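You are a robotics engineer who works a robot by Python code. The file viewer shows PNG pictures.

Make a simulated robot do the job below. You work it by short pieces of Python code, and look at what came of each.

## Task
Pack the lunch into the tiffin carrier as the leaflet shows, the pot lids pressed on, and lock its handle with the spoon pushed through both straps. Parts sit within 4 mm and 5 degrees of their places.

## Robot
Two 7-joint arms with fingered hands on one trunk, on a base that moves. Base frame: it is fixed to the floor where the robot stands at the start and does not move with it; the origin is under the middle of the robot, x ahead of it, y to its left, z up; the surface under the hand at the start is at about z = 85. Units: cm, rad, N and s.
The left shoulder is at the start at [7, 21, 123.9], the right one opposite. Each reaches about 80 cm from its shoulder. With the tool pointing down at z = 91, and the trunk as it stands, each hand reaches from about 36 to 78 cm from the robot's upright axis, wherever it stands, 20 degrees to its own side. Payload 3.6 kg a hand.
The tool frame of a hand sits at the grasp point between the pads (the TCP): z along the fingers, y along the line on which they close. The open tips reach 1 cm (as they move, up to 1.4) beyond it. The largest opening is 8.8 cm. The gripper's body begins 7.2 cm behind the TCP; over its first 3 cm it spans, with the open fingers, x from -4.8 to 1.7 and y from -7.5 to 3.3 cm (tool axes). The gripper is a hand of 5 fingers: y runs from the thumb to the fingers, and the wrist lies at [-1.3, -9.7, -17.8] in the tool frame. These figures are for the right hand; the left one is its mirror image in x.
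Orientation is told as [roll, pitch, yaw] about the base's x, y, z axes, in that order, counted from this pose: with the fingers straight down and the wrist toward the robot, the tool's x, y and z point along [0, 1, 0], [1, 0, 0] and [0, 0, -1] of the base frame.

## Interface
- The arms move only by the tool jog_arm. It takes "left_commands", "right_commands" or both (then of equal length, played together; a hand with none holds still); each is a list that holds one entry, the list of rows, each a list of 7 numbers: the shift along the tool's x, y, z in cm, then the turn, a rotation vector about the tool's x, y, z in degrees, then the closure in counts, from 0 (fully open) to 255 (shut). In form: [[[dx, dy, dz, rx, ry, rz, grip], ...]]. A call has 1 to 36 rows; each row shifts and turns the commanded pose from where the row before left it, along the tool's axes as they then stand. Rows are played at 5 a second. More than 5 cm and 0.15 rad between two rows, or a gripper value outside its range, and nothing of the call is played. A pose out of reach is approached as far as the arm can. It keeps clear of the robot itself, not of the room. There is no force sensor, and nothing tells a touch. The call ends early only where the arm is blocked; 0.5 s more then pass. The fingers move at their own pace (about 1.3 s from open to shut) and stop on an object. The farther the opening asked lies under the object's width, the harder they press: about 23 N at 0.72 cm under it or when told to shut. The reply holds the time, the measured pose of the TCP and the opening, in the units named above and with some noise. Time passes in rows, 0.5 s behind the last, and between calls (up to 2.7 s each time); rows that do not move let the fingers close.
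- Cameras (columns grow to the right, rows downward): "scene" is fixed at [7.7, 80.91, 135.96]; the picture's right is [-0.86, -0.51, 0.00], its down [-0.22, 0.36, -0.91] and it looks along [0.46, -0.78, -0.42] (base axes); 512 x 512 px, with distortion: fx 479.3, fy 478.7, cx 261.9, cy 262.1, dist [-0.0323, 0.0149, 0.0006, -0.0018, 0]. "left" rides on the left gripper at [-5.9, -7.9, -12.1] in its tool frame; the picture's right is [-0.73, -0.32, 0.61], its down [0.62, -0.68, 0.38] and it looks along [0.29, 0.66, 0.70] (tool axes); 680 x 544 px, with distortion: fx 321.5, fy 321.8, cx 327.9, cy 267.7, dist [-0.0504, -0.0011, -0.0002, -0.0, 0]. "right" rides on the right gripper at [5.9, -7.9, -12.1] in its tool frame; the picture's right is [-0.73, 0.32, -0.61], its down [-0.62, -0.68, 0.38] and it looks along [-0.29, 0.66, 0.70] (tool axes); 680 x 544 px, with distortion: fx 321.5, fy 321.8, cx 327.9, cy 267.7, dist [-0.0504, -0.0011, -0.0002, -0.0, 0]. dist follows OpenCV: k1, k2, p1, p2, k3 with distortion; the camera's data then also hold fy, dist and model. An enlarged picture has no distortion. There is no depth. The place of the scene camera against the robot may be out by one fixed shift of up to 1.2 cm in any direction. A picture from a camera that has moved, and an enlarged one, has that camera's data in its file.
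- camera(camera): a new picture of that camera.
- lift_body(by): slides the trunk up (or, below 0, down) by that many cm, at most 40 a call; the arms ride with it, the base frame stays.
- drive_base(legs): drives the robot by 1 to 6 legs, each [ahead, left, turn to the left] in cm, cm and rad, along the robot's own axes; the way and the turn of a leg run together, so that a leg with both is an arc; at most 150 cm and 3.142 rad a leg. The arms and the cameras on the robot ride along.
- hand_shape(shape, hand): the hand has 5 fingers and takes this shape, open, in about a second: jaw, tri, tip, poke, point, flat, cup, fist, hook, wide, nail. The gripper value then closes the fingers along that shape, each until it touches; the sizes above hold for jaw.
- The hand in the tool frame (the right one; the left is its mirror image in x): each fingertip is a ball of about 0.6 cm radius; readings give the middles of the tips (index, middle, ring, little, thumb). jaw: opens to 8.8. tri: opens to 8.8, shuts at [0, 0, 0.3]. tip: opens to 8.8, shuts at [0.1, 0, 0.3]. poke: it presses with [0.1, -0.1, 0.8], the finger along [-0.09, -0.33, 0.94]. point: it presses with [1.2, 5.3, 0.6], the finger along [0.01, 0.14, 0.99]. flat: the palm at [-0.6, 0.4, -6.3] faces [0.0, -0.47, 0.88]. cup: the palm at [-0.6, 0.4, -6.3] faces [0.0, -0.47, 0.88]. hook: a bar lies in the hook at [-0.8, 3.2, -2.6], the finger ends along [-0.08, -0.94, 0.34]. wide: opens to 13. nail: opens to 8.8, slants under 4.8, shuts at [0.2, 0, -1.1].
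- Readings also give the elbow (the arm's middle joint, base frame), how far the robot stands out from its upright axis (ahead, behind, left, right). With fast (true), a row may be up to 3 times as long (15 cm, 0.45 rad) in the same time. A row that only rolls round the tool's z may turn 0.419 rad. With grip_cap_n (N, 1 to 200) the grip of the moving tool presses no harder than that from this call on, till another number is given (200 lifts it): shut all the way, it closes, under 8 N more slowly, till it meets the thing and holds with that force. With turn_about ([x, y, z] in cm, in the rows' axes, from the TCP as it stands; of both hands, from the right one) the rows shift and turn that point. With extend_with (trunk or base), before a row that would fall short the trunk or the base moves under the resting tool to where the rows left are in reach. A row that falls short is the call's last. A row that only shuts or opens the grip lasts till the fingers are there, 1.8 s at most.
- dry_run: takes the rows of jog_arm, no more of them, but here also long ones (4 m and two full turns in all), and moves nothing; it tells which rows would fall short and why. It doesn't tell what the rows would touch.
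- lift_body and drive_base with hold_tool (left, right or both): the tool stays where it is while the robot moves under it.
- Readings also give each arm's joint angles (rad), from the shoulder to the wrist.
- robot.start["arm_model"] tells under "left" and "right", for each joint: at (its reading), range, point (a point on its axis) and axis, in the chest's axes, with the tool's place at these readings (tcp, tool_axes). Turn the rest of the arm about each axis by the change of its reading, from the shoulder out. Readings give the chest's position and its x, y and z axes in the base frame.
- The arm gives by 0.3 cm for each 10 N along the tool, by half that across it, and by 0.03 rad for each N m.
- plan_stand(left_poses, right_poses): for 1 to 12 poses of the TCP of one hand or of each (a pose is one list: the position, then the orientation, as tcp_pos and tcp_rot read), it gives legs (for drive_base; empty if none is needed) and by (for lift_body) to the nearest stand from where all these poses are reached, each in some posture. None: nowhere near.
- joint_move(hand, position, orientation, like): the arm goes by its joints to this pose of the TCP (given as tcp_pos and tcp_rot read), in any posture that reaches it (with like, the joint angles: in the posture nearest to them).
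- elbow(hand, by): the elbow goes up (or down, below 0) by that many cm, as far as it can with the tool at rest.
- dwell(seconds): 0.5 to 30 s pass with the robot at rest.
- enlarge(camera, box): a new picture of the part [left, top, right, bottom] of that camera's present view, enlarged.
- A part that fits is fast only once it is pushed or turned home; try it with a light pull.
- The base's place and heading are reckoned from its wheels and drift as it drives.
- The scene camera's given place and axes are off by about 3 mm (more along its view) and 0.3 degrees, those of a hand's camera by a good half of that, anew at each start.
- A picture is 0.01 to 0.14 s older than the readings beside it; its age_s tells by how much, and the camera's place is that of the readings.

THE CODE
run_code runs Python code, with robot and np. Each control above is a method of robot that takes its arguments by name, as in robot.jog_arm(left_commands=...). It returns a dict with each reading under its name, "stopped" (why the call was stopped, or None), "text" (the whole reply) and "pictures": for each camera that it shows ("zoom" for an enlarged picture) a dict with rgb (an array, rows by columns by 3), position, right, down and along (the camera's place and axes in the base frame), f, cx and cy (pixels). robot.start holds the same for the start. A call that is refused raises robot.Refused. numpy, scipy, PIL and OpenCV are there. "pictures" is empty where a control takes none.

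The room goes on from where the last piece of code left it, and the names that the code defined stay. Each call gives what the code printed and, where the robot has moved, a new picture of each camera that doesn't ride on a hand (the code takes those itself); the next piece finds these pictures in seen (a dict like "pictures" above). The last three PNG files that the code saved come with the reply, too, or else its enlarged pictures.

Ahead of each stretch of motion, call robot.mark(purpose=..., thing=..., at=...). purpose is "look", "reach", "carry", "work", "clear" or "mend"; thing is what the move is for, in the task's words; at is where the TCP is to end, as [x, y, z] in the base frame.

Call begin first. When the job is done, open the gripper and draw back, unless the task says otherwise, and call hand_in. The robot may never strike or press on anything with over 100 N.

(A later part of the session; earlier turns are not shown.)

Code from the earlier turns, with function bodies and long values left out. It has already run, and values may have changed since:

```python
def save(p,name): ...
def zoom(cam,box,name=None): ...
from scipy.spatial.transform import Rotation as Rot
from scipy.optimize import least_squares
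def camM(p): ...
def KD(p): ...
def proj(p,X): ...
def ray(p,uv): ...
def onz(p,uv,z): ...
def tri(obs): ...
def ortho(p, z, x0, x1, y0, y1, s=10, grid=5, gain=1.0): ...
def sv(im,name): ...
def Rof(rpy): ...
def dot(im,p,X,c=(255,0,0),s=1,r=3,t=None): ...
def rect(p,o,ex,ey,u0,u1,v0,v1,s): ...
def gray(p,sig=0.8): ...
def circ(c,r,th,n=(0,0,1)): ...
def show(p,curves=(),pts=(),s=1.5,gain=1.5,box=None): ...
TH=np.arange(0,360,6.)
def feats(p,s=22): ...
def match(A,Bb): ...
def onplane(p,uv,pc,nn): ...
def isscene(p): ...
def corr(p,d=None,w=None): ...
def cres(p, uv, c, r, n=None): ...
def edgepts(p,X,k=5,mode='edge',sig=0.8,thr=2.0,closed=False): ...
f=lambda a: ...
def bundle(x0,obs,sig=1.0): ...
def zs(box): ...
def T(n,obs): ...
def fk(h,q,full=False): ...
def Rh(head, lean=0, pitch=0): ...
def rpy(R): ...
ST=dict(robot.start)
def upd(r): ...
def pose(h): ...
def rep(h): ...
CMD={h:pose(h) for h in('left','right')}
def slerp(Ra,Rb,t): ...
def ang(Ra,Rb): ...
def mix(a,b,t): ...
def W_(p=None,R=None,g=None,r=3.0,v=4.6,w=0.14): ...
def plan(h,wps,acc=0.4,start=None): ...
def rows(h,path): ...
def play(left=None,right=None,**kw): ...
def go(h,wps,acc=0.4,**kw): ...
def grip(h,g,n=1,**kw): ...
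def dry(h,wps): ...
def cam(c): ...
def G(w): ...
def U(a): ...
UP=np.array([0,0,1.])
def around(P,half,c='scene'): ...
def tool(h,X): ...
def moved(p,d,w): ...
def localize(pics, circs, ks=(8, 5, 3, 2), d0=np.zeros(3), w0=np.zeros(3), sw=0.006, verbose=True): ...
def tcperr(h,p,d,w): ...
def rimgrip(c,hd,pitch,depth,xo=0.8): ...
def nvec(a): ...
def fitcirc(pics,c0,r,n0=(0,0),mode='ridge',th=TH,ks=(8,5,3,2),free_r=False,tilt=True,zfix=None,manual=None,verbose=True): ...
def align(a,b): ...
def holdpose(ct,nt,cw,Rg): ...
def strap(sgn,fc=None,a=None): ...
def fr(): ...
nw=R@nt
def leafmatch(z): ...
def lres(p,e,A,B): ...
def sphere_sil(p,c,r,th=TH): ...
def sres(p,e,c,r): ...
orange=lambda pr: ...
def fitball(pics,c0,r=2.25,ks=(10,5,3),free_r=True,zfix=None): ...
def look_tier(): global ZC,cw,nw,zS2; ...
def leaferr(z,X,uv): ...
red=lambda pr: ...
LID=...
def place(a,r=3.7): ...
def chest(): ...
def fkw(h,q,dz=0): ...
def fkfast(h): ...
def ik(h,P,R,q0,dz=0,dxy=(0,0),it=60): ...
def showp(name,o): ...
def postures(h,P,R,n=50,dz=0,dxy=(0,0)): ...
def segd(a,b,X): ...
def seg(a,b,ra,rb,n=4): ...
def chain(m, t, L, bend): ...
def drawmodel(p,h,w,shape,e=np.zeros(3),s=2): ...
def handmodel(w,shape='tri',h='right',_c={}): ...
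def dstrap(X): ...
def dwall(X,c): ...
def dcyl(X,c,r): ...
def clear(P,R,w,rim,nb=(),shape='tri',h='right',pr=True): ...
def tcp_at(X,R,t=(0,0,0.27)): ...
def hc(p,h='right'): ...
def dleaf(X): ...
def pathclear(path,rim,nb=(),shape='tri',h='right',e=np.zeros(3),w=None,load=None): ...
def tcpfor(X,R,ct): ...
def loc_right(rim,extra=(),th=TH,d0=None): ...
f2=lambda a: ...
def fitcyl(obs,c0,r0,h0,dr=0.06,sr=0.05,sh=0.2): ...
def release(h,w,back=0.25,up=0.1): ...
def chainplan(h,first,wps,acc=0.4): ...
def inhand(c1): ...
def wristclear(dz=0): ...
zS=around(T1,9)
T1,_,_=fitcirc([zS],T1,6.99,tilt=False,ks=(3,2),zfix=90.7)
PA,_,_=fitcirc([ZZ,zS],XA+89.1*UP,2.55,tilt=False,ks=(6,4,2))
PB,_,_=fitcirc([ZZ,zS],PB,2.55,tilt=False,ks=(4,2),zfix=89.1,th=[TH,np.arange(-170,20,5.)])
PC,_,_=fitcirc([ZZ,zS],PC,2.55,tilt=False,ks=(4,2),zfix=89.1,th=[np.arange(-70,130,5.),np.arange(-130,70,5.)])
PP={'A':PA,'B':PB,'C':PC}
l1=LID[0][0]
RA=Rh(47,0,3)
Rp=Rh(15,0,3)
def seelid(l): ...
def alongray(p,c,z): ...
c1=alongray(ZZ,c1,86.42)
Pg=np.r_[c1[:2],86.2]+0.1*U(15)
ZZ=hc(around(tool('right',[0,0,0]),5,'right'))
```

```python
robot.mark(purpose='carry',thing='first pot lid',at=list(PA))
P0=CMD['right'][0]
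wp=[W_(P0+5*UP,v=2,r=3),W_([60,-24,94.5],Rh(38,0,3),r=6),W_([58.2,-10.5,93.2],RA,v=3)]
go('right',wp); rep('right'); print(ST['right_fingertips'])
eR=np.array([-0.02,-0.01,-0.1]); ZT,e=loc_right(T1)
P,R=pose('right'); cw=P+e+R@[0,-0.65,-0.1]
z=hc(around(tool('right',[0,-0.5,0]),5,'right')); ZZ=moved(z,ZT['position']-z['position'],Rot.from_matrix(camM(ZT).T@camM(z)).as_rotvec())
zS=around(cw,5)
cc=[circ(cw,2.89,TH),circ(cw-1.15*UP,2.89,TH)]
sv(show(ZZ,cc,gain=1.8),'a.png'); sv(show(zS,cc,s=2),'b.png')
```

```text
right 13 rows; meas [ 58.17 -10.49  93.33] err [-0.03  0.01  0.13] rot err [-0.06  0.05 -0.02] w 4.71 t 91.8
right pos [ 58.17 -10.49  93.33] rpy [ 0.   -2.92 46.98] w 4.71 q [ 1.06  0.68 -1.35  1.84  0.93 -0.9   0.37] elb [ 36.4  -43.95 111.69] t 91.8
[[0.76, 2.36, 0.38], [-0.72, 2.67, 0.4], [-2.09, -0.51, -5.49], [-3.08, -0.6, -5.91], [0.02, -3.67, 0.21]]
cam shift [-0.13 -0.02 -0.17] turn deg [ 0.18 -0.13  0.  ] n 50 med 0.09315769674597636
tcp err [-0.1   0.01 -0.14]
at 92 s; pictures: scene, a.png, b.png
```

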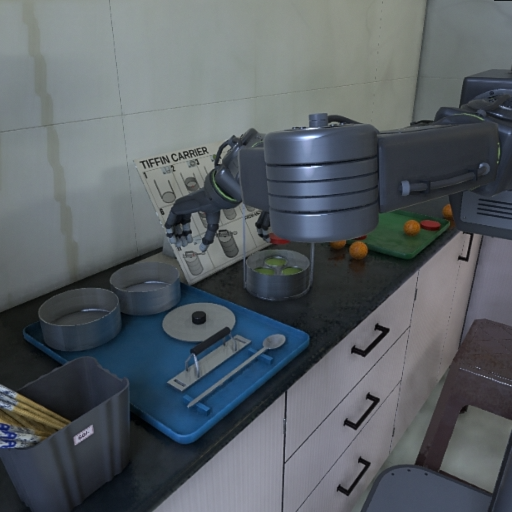

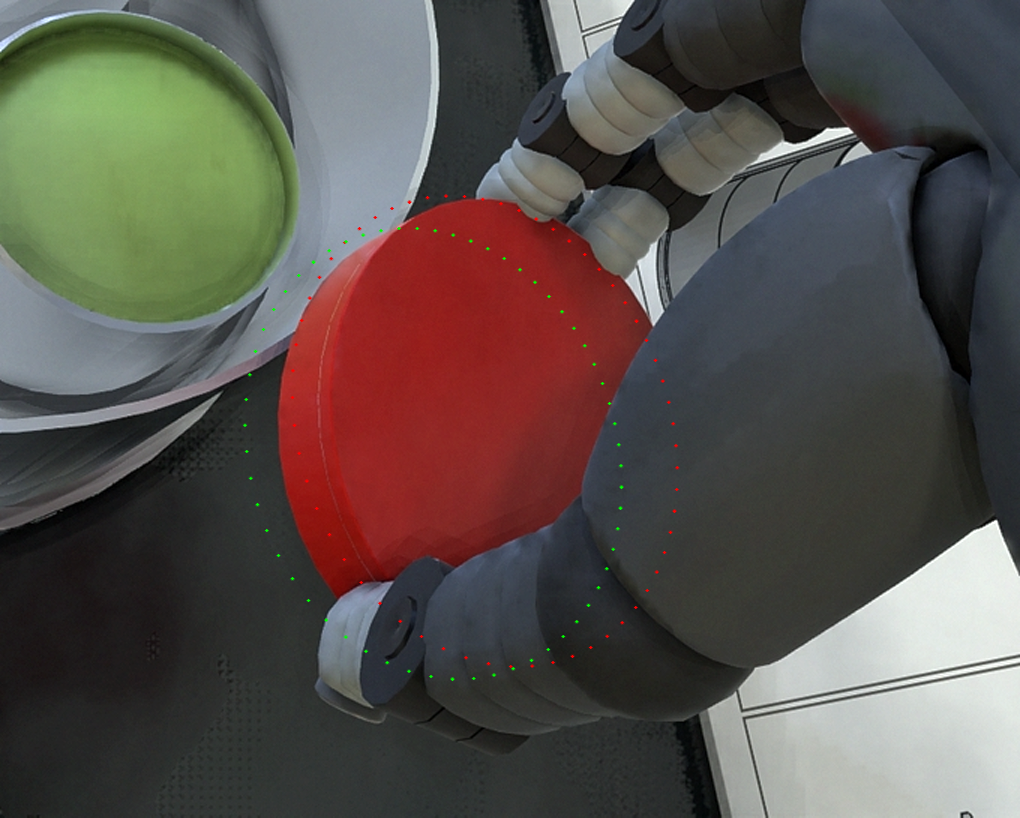

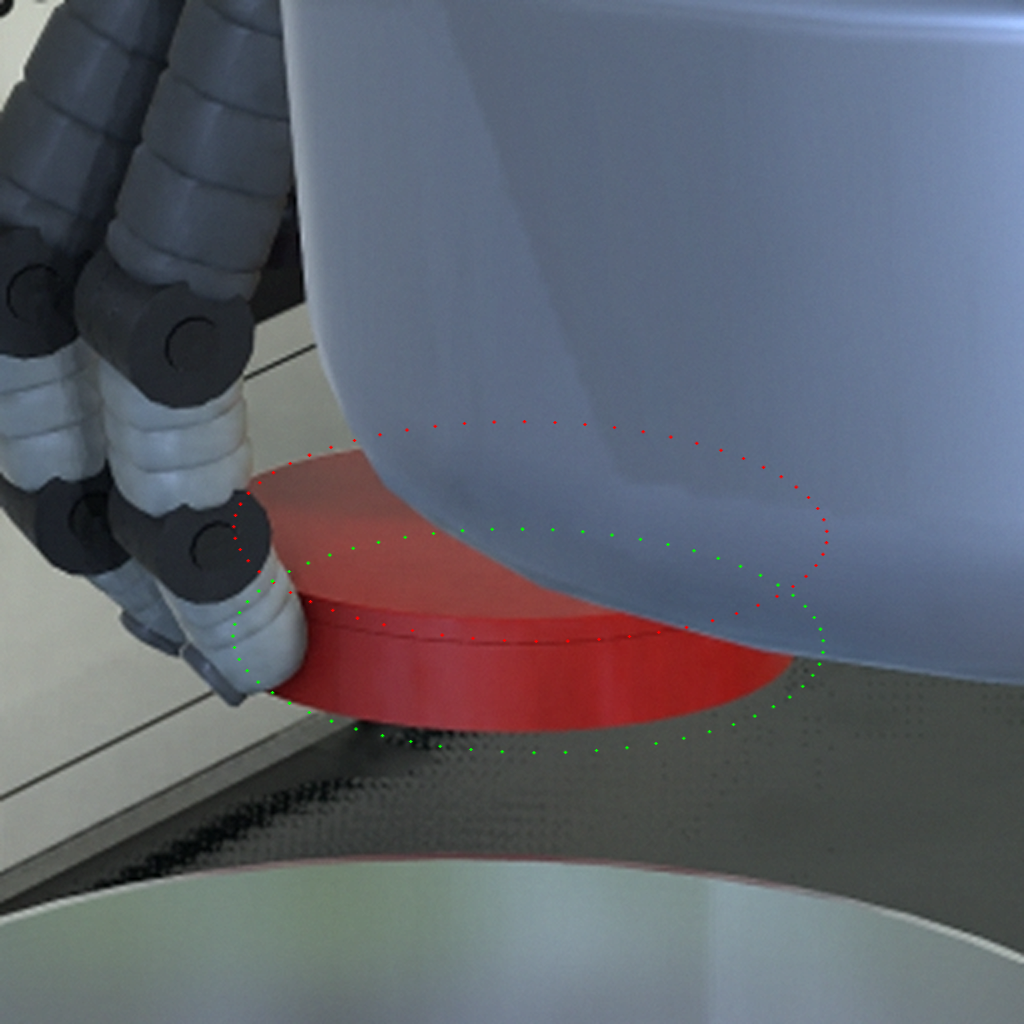

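```python
def refine(p,uv,c,n,r,k=2.5):
    # snap hand-picked points to the nearest edge along the circle's normal
    out=[]
    for u in np.atleast_2d(uv):
        X=onplane(p,u[None],c,n)[0]; v=(X-c)/np.linalg.norm(X-c); t=np.cross(n,v)
        e=edgepts(p,np.array([X-0.02*t,X,X+0.02*t]),k,'edge',sig=1.0,thr=0.5)
        out.append(e.mean(0) if len(e) else u)
    return np.array(out)
def fitlid(obs,c0,r0=2.9,sr=0.03):
    c,n,r,h=fitcyl(obs,c0,r0,1.17,dr=0,sr=sr,sh=0.05)
    obs=[(p,None if t is None else refine(p,t,c,n,r),None if b is None else refine(p,b,c-h*n,n,r)) for p,t,b in obs]
    return fitcyl(obs,c,r0,1.17,dr=0,sr=sr,sh=0.05)
c2,n2,rl,hl=fitlid([(ZZ,f([(470,199),(420,213),(385,243),(350,300),(331,370),(331,440),(346,505),(378,578),(560,223),(590,250),(630,287),(650,322)]),f([(303,312),(284,365),(279,420),(290,500),(315,565),(335,595)])),(zS,f2([(252,483),(300,463),(355,450),(305,592),(400,610),(500,618),(600,614)]),f2([(272,692),(360,720),(450,730),(540,731),(640,722),(730,697),(790,662)]))],cw)
print(R.T@(c2-P-e),R.T@n2)
cc=[circ(c2,rl,TH,n2),circ(c2-hl*n2,rl,TH,n2),circ(PA,2.55,TH)]
sv(show(ZZ,cc,gain=1.8),'a.png'); sv(show(zS,cc,s=2),'b.png')
```

```text
cyl [ 58.06 -11.07  93.11] tilt [ 1.94 -4.49] r,h [2.9  1.12] res 0.9711792105676316
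cyl [ 58.08 -11.08  93.11] tilt [ 1.9  -4.53] r,h [2.91 1.13] res 0.7892568979163439
[-0.42 -0.44  0.05] [-0.08  0.02 -1.  ]
at 92 s; pictures: a.png, b.png
```

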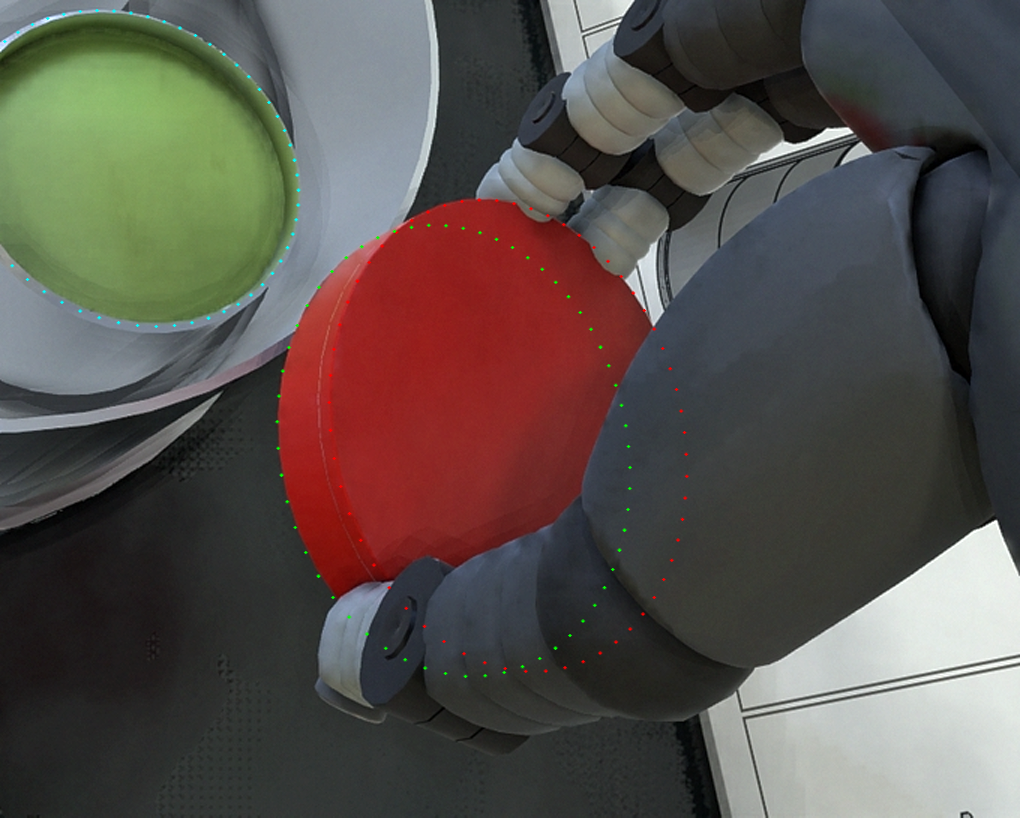

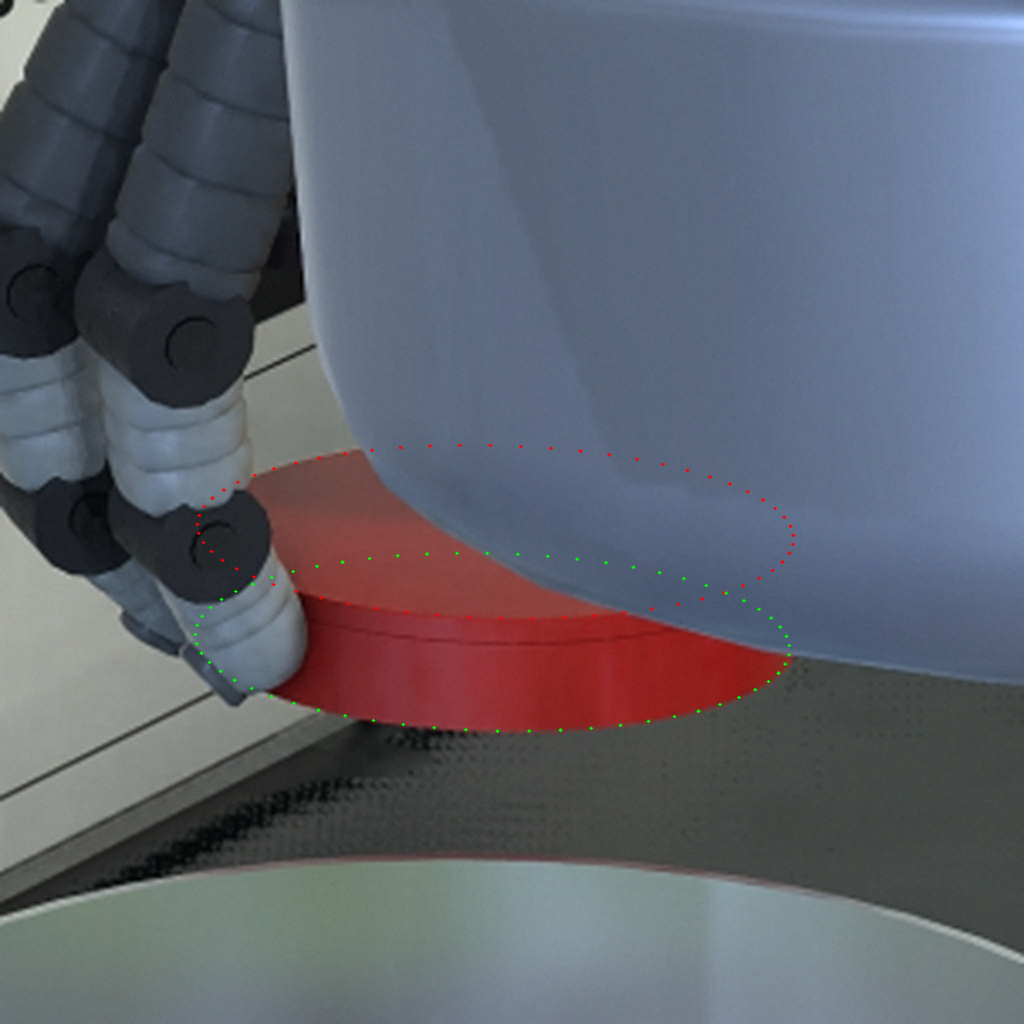

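```python
ctl=R.T@(c2-P-e); ntl=R.T@n2
def tipclear(Pw,Rw,c,nb):
    o=[]
    for i in (0,1,4):
        X=Pw+Rw@ST['right_fingertips'][i]; v=(X-c)*[1,1,0]; X=c+v/np.linalg.norm(v)*(2.91+0.55)
        o.append((round(6.92-np.linalg.norm((X-T1)[:2])-0.62,2),round(min(np.linalg.norm((X-q)[:2])-r for q,r in nb)-0.6,2)))
    return o
for h in (50,53,56,59,62):
    Pw,Rw=holdpose(ctl,ntl,PA+0.22*UP,Rh(h,0,3)); print(h,clear(Pw,Rw,5.0,T1)['strap'],tipclear(Pw,Rw,PA,[(PB,2.62),(PC,2.62)]))
```

```text
50 (-0.05, 'cam') [(np.float64(3.15), np.float64(-0.0)), (np.float64(1.69), np.float64(1.51)), (np.float64(0.97), np.float64(2.65))]
53 (0.14, 'cam') [(np.float64(3.32), np.float64(-0.12)), (np.float64(1.84), np.float64(1.33)), (np.float64(0.85), np.float64(2.82))]
56 (0.45, 'cam') [(np.float64(3.48), np.float64(-0.22)), (np.float64(1.98), np.float64(1.15)), (np.float64(0.74), np.float64(3.0))]
59 (0.83, 'cam') [(np.float64(3.65), np.float64(-0.3)), (np.float64(2.13), np.float64(0.98)), (np.float64(0.62), np.float64(3.17))]
62 (1.23, 'cam') [(np.float64(3.83), np.float64(-0.37)), (np.float64(2.28), np.float64(0.81)), (np.float64(0.52), np.float64(3.34))]
at 92 s; pictures: none, as the robot has not moved
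```

```python
Pw,Rw=holdpose(ctl,ntl,PA,Rh(52,0,3)); Rw=slerp(Rh(52,0,3),Rw,0.6)
cb=ctl-1.13*ntl
def lidpose(X,R): return np.array(X)-R@cb-e
print(clear(lidpose(PA-0.9*UP,Rw)+e,Rw,5.0,T1)['strap'],np.degrees((Rw@ntl)[:2]))
go('right',[W_(lidpose(PA+2.6*UP,Rw),Rw,v=2,r=1),W_(lidpose(PA+0.5*UP,Rw),v=1.0)])
def seeheld(name='A',half=5):
    global zS,cw,nw,ZZ
    P,R=pose('right'); cw=P+e+R@ctl; nw=R@ntl; print('lid top',cw,'bottom-pot',cw-1.13*nw-PP[name])
    zS=around(PP[name]+0.5*UP,half); cc=[circ(cw,2.91,TH,nw),circ(cw-1.13*nw,2.91,TH,nw),circ(PP[name],2.55,TH),circ(T1,6.99,TH)]
    sv(show(zS,cc,s=2),'b.png')
    z=hc(around(cw,8,'right')); ZZ=moved(z,e,np.zeros(3)); sv(show(ZZ,cc+[strap(-1)],gain=1.8),'a.png')
seeheld()
```

```text
(0.33, 'cam') [ 0.89 -1.76]
right 6 rows; meas [55.72 -5.03 90.89] err [ 0.02  0.12 -0.03] rot err [0.09 0.06 0.03] w 4.71 t 93.3
lid top [55.68 -5.62 90.7 ] bottom-pot [0.02 0.12 0.47]
at 93 s; pictures: scene, b.png, a.png
```

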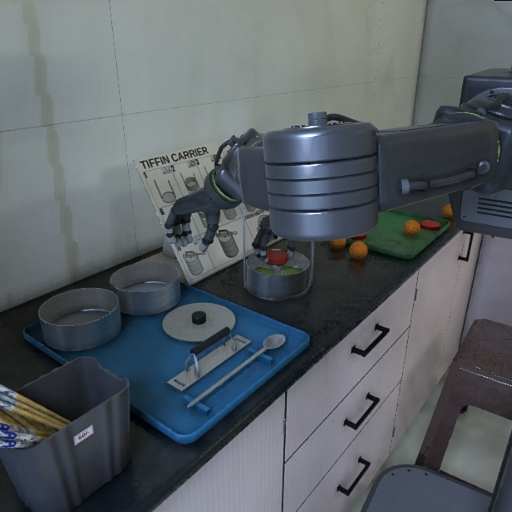

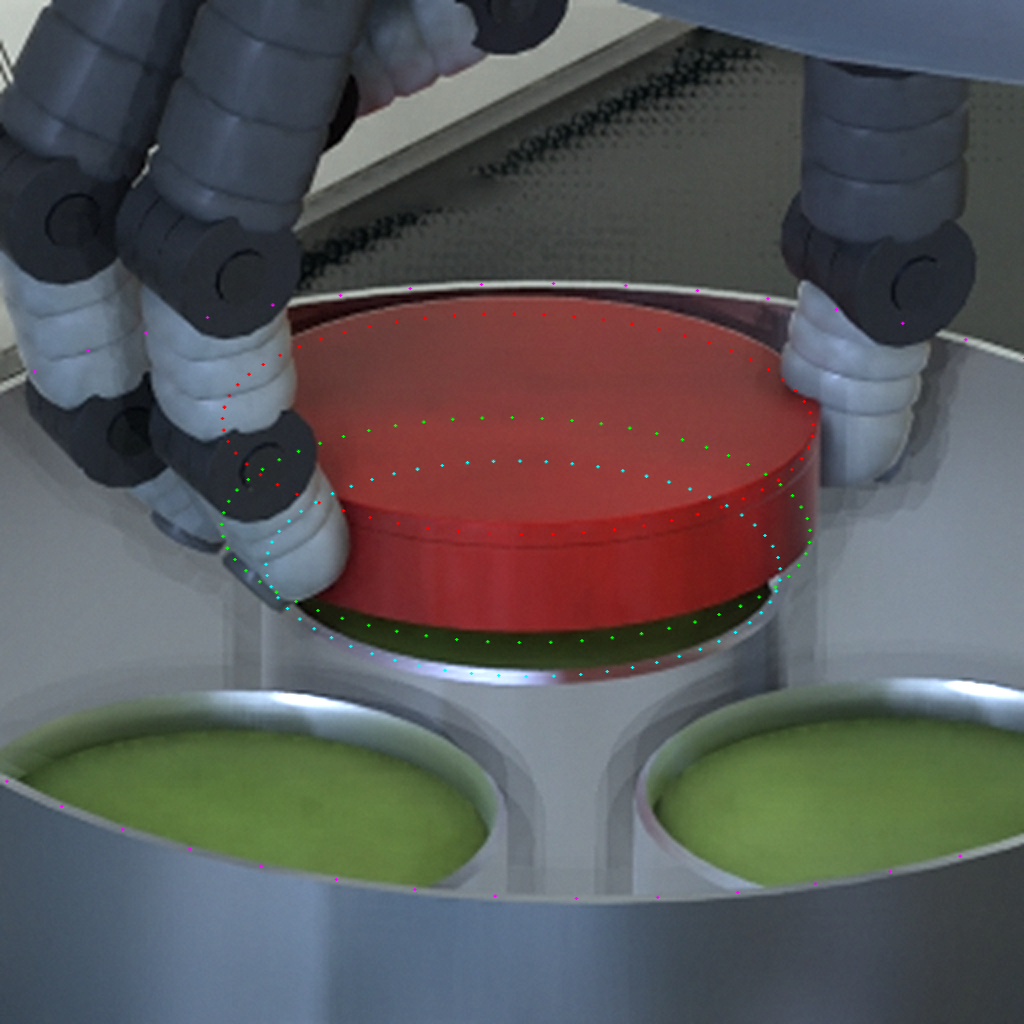

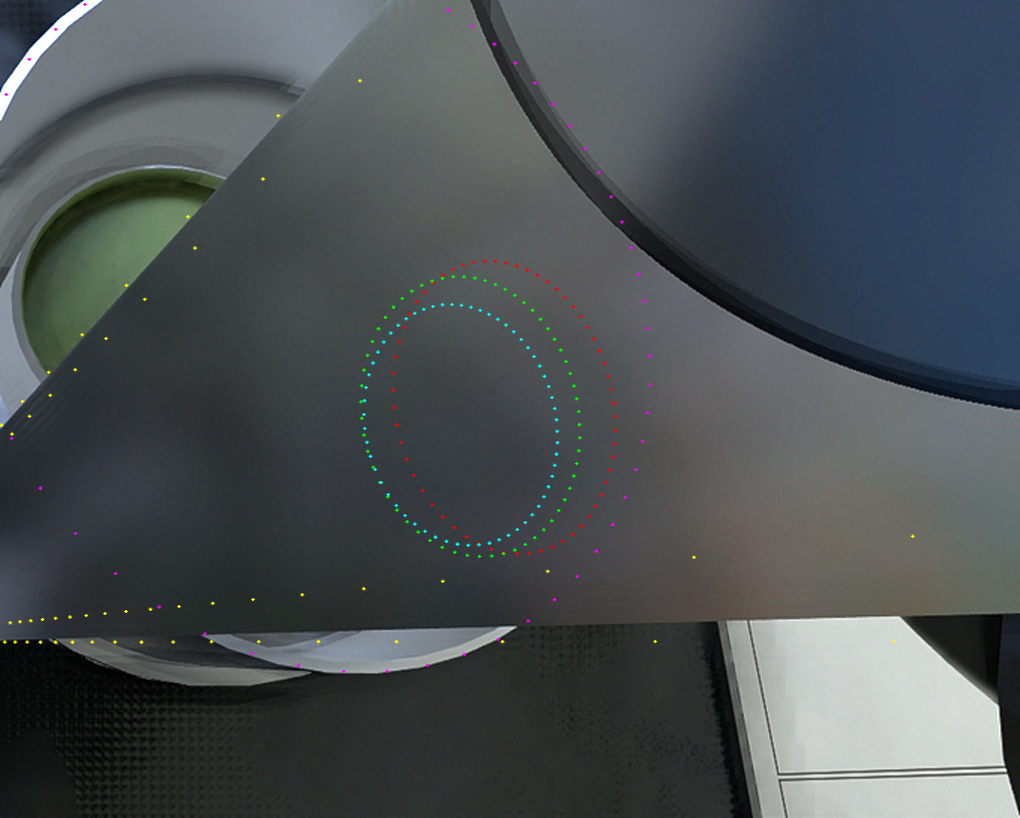

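```python
z=hc(zoom('right',[0,100,420,544]))
d,w=localize([z],[(T1,6.99,'ridge',np.arange(0,360,3.)),(PC,2.55,'ridge',TH)],ks=(5,3,2),d0=e,sw=0.002)
e2=tcperr('right',z,d,w); P,R=pose('right'); print(e2,'bottom-pot',P+e2+R@cb-PA)
sv(show(moved(z,d,w),[circ(T1,6.99,TH),circ(PC,2.55,TH),strap(-1)],gain=1.8),'a.png')
for k in range(3): print(cam('right')['position'])
c3,n3,_,_=fitlid([(zS,f2([(300,343),(400,306),(520,296),(650,308),(760,348),(350,503),(450,518),(550,521),(650,512),(750,481),(810,430)]),f2([(310,598),(400,622),(520,631),(650,620),(750,590),(805,550)]))],cw,2.91,sr=0.001)
d_=c3-zS['position']; print([c3+d_*t/np.linalg.norm(d_)-1.13*n3-PA for t in (0,)], 'at same depth as pot:',alongray(zS,c3,c3[2])+d_*(((PA-c3)@U(-60))/(d_@U(-60)))-1.13*n3-PA)
```

```text
cam shift [-0.07 -0.04 -0.07] turn deg [ 0.24 -0.01 -0.15] n 91 med 0.5288874256871681
[-0.06 -0.02 -0.06] bottom-pot [0.07 0.09 0.55]
[ 45.51  -7.48 102.48]
[ 45.51  -7.48 102.48]
[ 45.51  -7.48 102.48]
cyl [56.33 -6.92 90.19] tilt [ 1.5 -0.6] r,h [2.91 1.17] res 0.6389271843296463
cyl [56.58 -7.39 89.97] tilt [ 1.14 -0.49] r,h [2.91 1.18] res 0.7810851412800082
[array([ 0.91, -1.68, -0.26])] at same depth as pot: [-0.02  0.01  0.59]
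at 93 s; pictures: a.png
```

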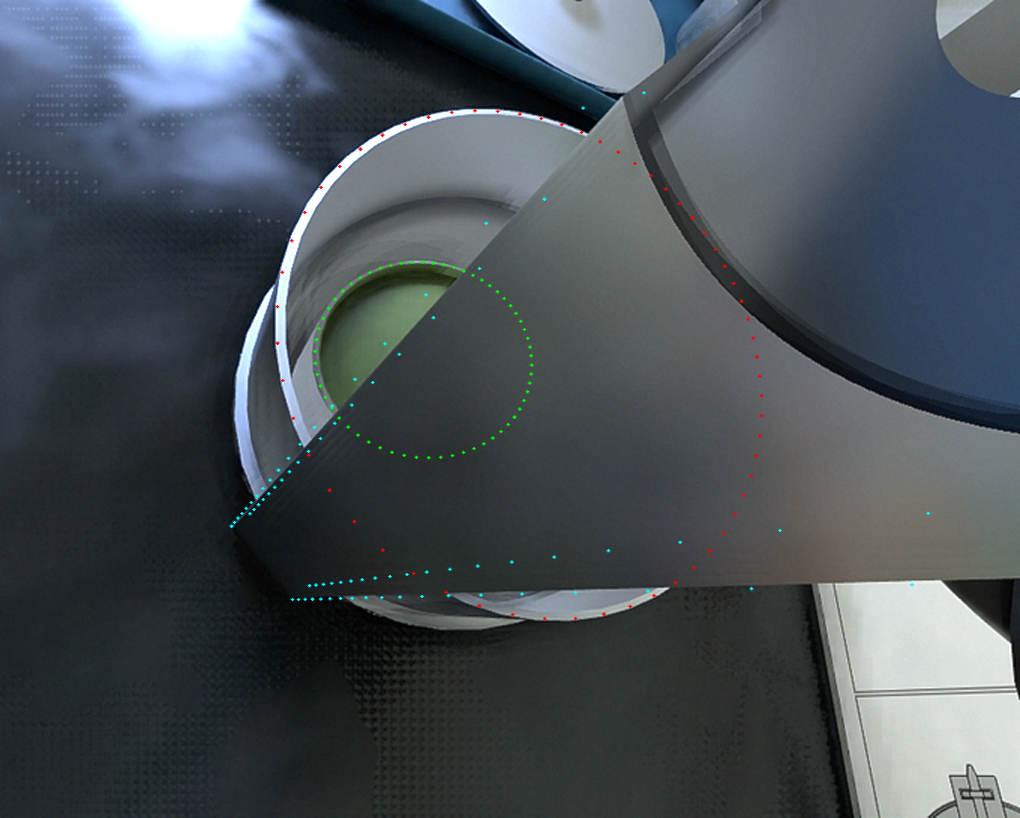

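```python
robot.mark(purpose='work',thing='first pot lid (press on)',at=list(CMD['right'][0]-1.7*UP))
e=np.array([-0.1,-0.05,-0.03]); P0=CMD['right'][0]
go('right',[W_(P0-1.55*UP,v=0.4)]); print(ST['right_fingertips']); seeheld()
```

```text
right 5 rows; meas [55.69 -5.13 89.63] err [-0.01  0.02  0.26] rot err [0.09 0.06 0.03] w 4.67 t 94.6
[[0.76, 2.36, 0.38], [-0.72, 2.67, 0.4], [-2.09, -0.51, -5.49], [-3.08, -0.6, -5.91], [0.02, -3.67, 0.21]]
lid top [55.65 -5.78 89.55] bottom-pot [-0.01 -0.04 -0.68]
at 95 s; pictures: scene, b.png, a.png
```

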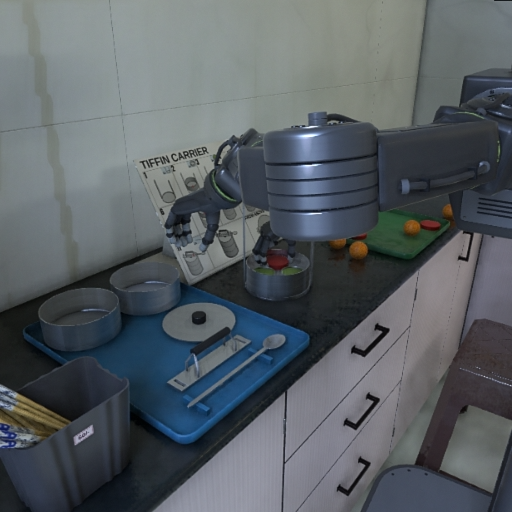

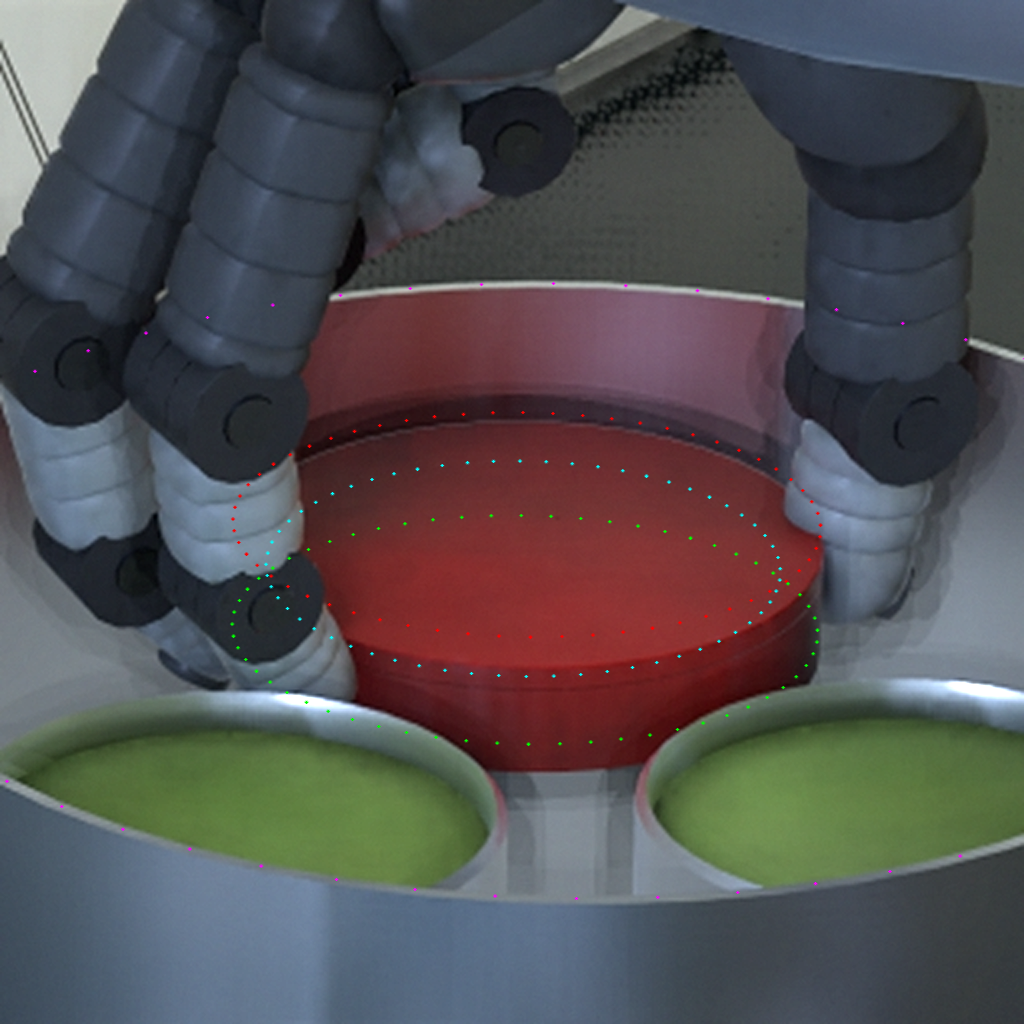

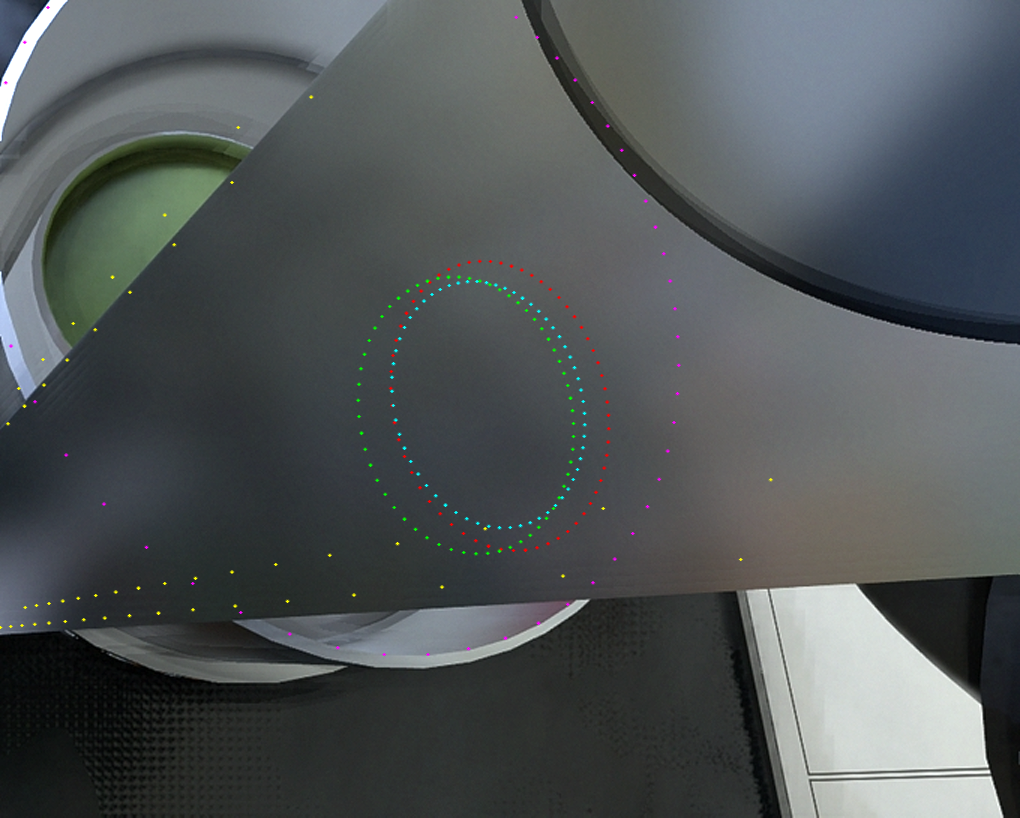

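```python
def lidheight(name,th=np.arange(0,360,4.),z0=89.35):
    z=around(PP[name]+0.5*UP,5); c=np.r_[PP[name][:2],z0]; x=np.zeros(3)
    for k in (6,3):
        ee=edgepts(z,circ(c+x[0]*UP+x[1]*U(30),2.91,th,nvec(x[2]*U(-60)[:2])),k,'edge',sig=1.0,thr=0.4)
        s=least_squares(lambda x:cres(z,ee,c+x[0]*UP+x[1]*U(30),2.91,nvec(x[2]*U(-60)[:2])),x,loss='cauchy',f_scale=0.6); x=s.x
    print(name,'lid top z %.2f side %.2f tilt %.1f'%(z0+x[0],x[1],np.degrees(x[2])),len(ee),'med %.2f'%np.median(np.abs(s.fun)))
    return z,circ(c+x[0]*UP+x[1]*U(30),2.91,TH,nvec(x[2]*U(-60)[:2]))
thA=np.r_[np.arange(-110,-10,3.),np.arange(85,190,3.)]
lidheight('A',thA)
P0=CMD['right'][0]
go('right',[W_(P0-0.7*UP,v=0.4)]); print(ST['right_fingertips'])
z,cc=lidheight('A',thA); sv(show(z,[cc,circ(T1,6.99,TH),circ(PB,2.55,TH)],s=2),'b.png')
```

```text
A lid top z 89.38 side -0.04 tilt -0.4 69 med 0.24
right 2 rows; meas [55.7  -5.28 89.3 ] err [ 0.   -0.13  0.63] rot err [ 0.23 -0.13 -0.08] w 4.71 t 95.6
[[0.76, 2.36, 0.38], [-0.72, 2.67, 0.4], [-2.09, -0.51, -5.49], [-3.08, -0.6, -5.91], [-0.15, -3.73, 0.19]]
A lid top z 89.38 side -0.05 tilt -0.4 68 med 0.21
at 96 s; pictures: scene, b.png
```

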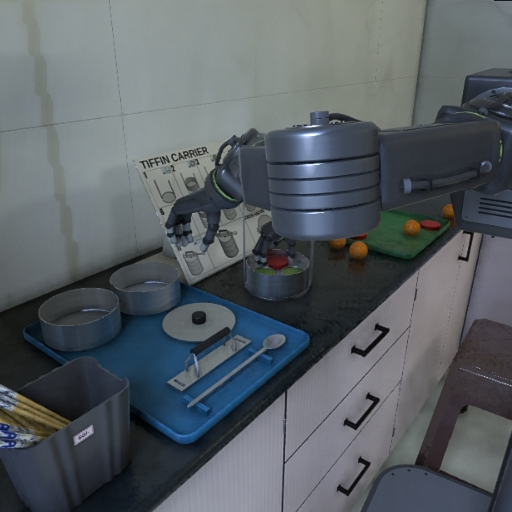

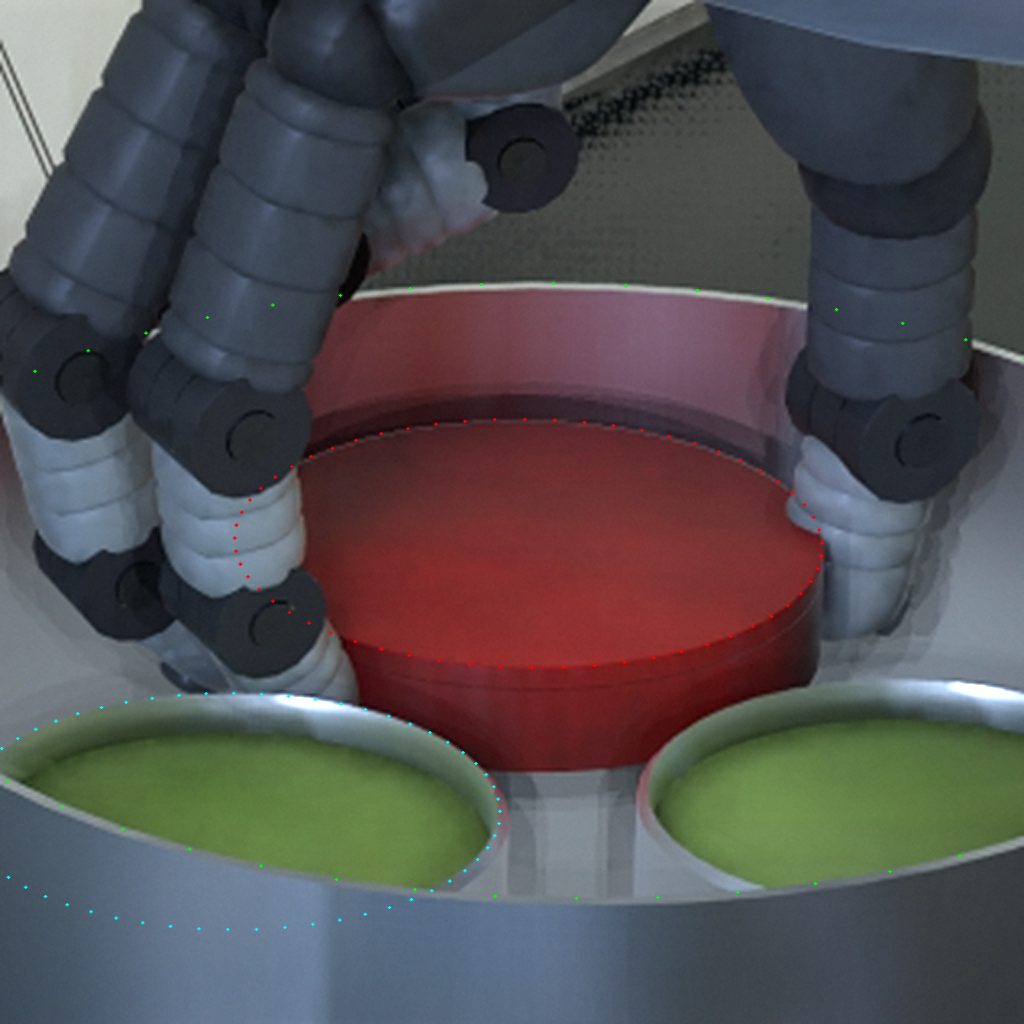

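```python
robot.mark(purpose='clear',thing='first pot lid',at=[58.5,-12,96])
P,R=CMD['right']; yv=R[:,1]*[1,1,0]
first=[(P+0.55*UP,R,G(5.0)),(P+0.7*UP-0.3*yv,R,G(5.8)),(P+0.85*UP-0.47*yv,R,G(5.8))]; P1=first[-1][0]
play(right=chainplan('right',first,[W_(P1+3.8*UP,v=1.5,r=1.5),W_([58.5,-12,96],Rh(55,3,3),v=3)]))
zS=around(T1,9); T1,_,_=fitcirc([zS],T1,6.99,tilt=False,ks=(3,2),zfix=90.7); ZZ,e=loc_right(T1)
PB,_,_=fitcirc([ZZ,zS],PB,2.55,tilt=False,ks=(6,4,2),zfix=89.1,th=[TH,np.arange(-170,20,5.)]); PC,_,_=fitcirc([ZZ,zS],PC,2.55,tilt=False,ks=(4,2),zfix=89.1,th=[np.arange(-70,130,5.),np.arange(-130,70,5.)])
LA,nA,_=fitcirc([ZZ,zS],PA+0.28*UP,2.91,mode='edge',ks=(5,3,2)); PP={'A':PA,'B':PB,'C':PC}
cc=[circ(T1,6.99,TH),circ(PB,2.55,TH),circ(PC,2.55,TH),circ(LA,2.91,TH,nA),strap(-1),strap(1)]; sv(show(ZZ,cc),'a.png');  sv(show(zS,cc,s=2),'b.png')
```

```text
right 10 rows; meas [ 58.48 -12.09  95.92] err [-0.02 -0.09 -0.08] rot err [ 0.32  0.29 -0.07] w 5.64 t 98.2
circle [53.52 -2.73 90.7 ] tilt deg [-0. -0.] r 6.990 n [60] med 0.06
cam shift [-0.1  -0.11 -0.18] turn deg [ 0.07 -0.09  0.  ] n 53 med 0.10116297353285049
tcp err [-0.08 -0.1  -0.16]
circle [55.26  0.66 89.1 ] tilt deg [-0. -0.] r 2.550 n [46, 35] med 0.66
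circle [49.93 -3.08 89.1 ] tilt deg [ 0. -0.] r 2.550 n [36, 37] med 0.87
circle [55.39 -5.94 89.43] tilt deg [-0.11  0.15] r 2.910 n [54, 59] med 0.48
at 98 s; pictures: scene, a.png, b.png
```

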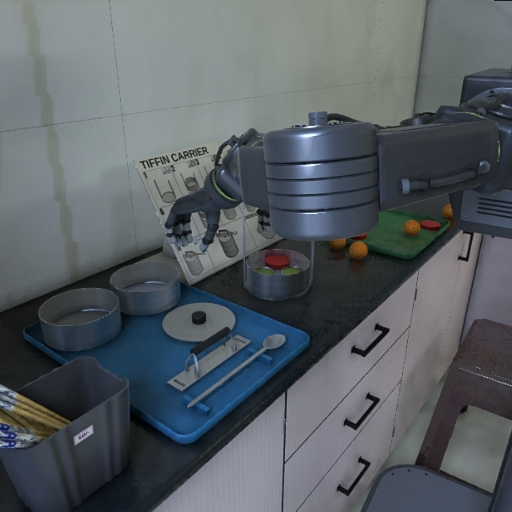

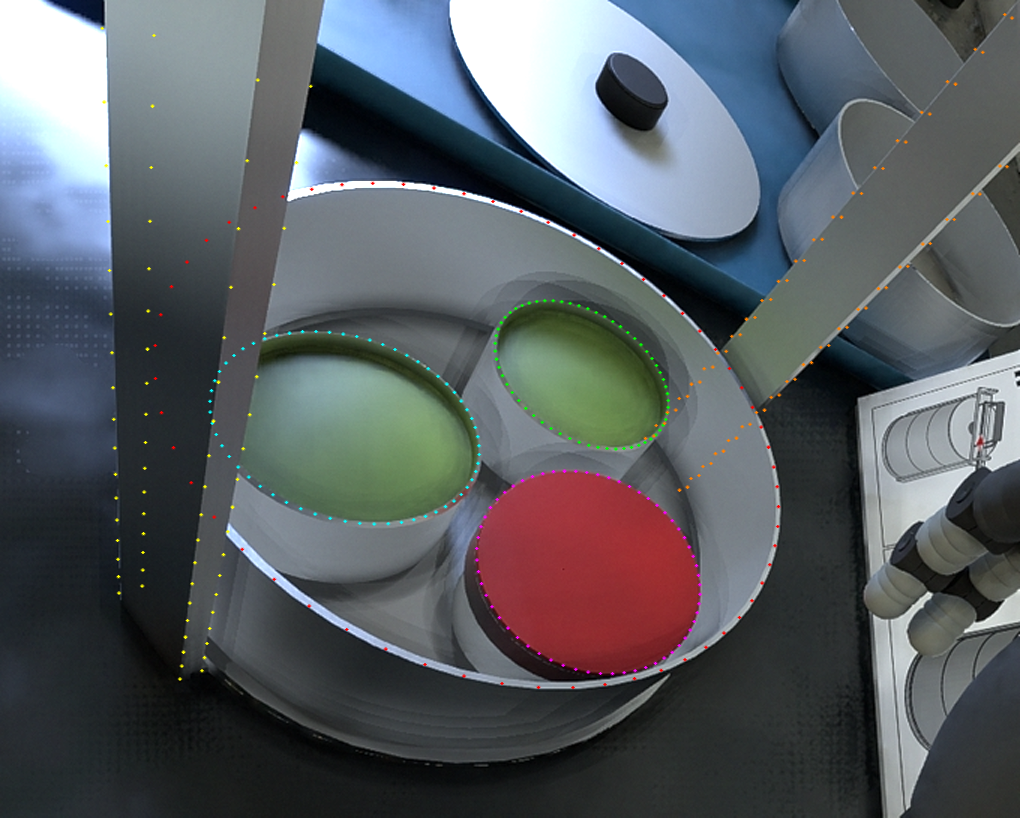

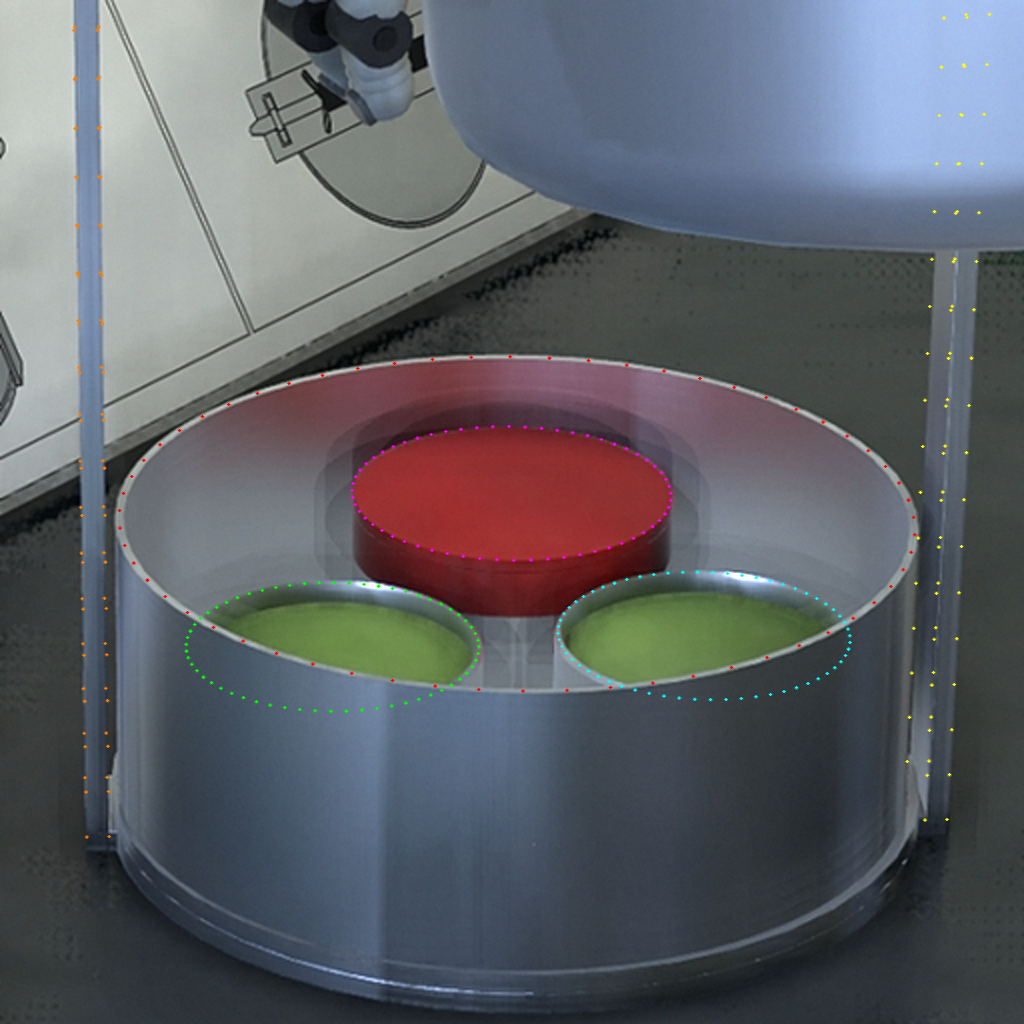

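```python
l2=LID[1][0]; Rp=Rh(62,17,0)
robot.mark(purpose='reach',thing='second pot lid',at=list(l2))
go('right',[W_([54,-26,96],Rh(60,10,0),G(7.2),r=6),W_(tcp_at(l2+4.2*UP,Rp),Rp)]); rep('right')
def seelid(l):
    z=hc(around(l,6,'right')); c,_,_=fitcirc([z],l+[0.1,0.2,0.0],2.91,mode='edge',tilt=False,ks=(16,8,4,2.5)); return z,c
ZZ,c1=seelid(l2)
sv(show(ZZ,[circ(c1,2.91,TH),circ(c1-1.15*UP,2.91,TH),tool('right',ST['right_fingertips'])],gain=1.8),'a.png')
```

```text
right 9 rows; meas [ 48.78 -39.94  90.76] err [ 0.14 -0.11  0.04] rot err [ 0.15  0.03 -0.01] w 6.91 t 100.5
right pos [ 48.78 -39.94  90.76] rpy [-16.9   -0.11  61.99] w 6.91 q [ 0.89  1.53 -1.42  2.01  1.58 -0.43 -0.85] elb [ 16.8  -57.15 121.68] t 100.5
circle [ 48.83 -39.75  86.28] tilt deg [0. 0.] r 2.910 n [60] med 0.37
at 100 s; pictures: scene, a.png
```

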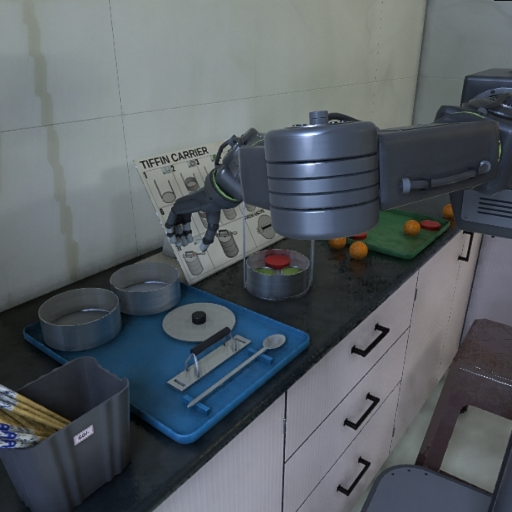

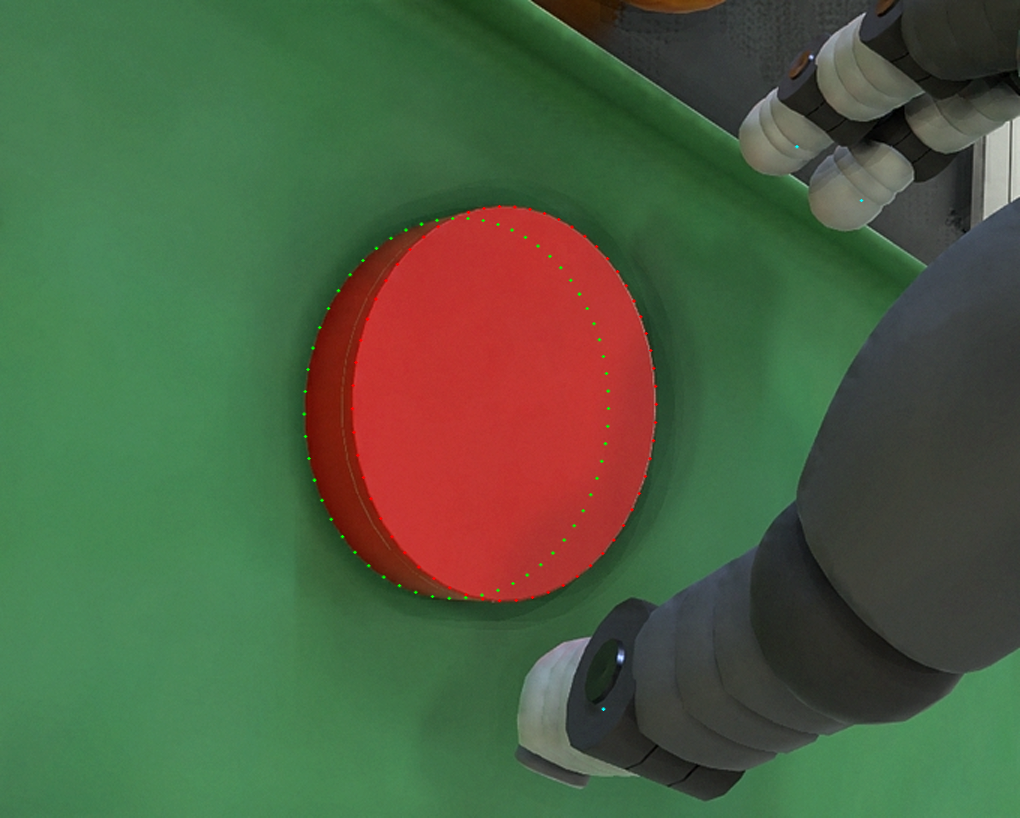

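```python
def rel(h,target): return CMD[h][0]+np.array(target)-pose(h)[0]
Pg=rel('right',np.r_[tcp_at(c1,Rp,(0,0,0.4))[:2],c1[2]+0.2]+0.1*U(62))
go('right',[W_(Pg+1.2*UP,v=2.5,r=0.5),W_(Pg,v=1.0)])
grip('right',255,grip_cap_n=16); print(ST['right_fingertips'])
ZZ=hc(around(tool('right',[0,0,0]),5,'right')); P,R=pose('right')
sv(show(ZZ,[circ(c1,2.91,TH),circ(c1-1.15*UP,2.91,TH),tool('right',ST['right_fingertips'])],gain=1.8),'a.png')
RB=Rh(148,17,0); P0=CMD['right'][0]; e=np.array([-0.05,-0.03,-0.15])
wp=[W_(P0+5*UP,v=2,r=3),W_([55.5,-24,96],Rh(105,17),r=6),W_([58.2,-11.5,95],Rh(135,19),r=4),W_([55.3,-2.5,93.6],RB,v=3,r=2),W_(PB+3.5*UP-e,RB,v=2)]
pathclear(plan('right',wp),T1,e=e,w=5.6,load=(R.T@(-1.2*UP),2.91)); r=dry('right',wp)
```

```text
right 4 rows; meas [ 48.58 -39.66  86.62] err [-0.06 -0.16  0.18] rot err [ 0.36  0.18 -0.01] w 6.9 t 101.7
right 1 rows; meas [ 48.65 -39.66  86.66] err [ 0.01 -0.16  0.22] rot err [ 0.38  0.1  -0.18] w 5.37 t 103.0
[[0.65, 3.28, 0.27], [-0.77, 3.4, 0.4], [-2.04, -0.67, -4.78], [-2.94, -0.74, -5.21], [0.01, -3.41, 0.16]]
[55.97 -4.57 93.92] strap (3.48, 'little') wall (2.27, 'thumb') nb (9, '') leaf 11.6 load: strap 3.6 wall 2.1
[55.39 -2.2  93.49] strap (2.49, 'little') wall (2.54, 'thumb') nb (9, '') leaf 12.0 load: strap 2.5 wall 2.6
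[55.31 -0.33 93.02] strap (1.6, 'little') wall (2.32, 'middle') nb (9, '') leaf 12.0 load: strap 1.6 wall 1.4
[55.31  0.69 92.75] strap (0.78, 'palm') wall (1.49, 'middle') nb (9, '') leaf 12.0 load: strap 1.1 wall 0.7
18 x 1 every row is in reach
right fingertips at the last pose, as now bent (base frame): [[52.2, 1.9, 92.3], [52.7, 3.1, 92.6], [56.1, 0.9, 97.9], [56.5, 1.4, 98.6], [58.1, -1.1, 92.6]]
at 103 s; pictures: scene, a.png
```

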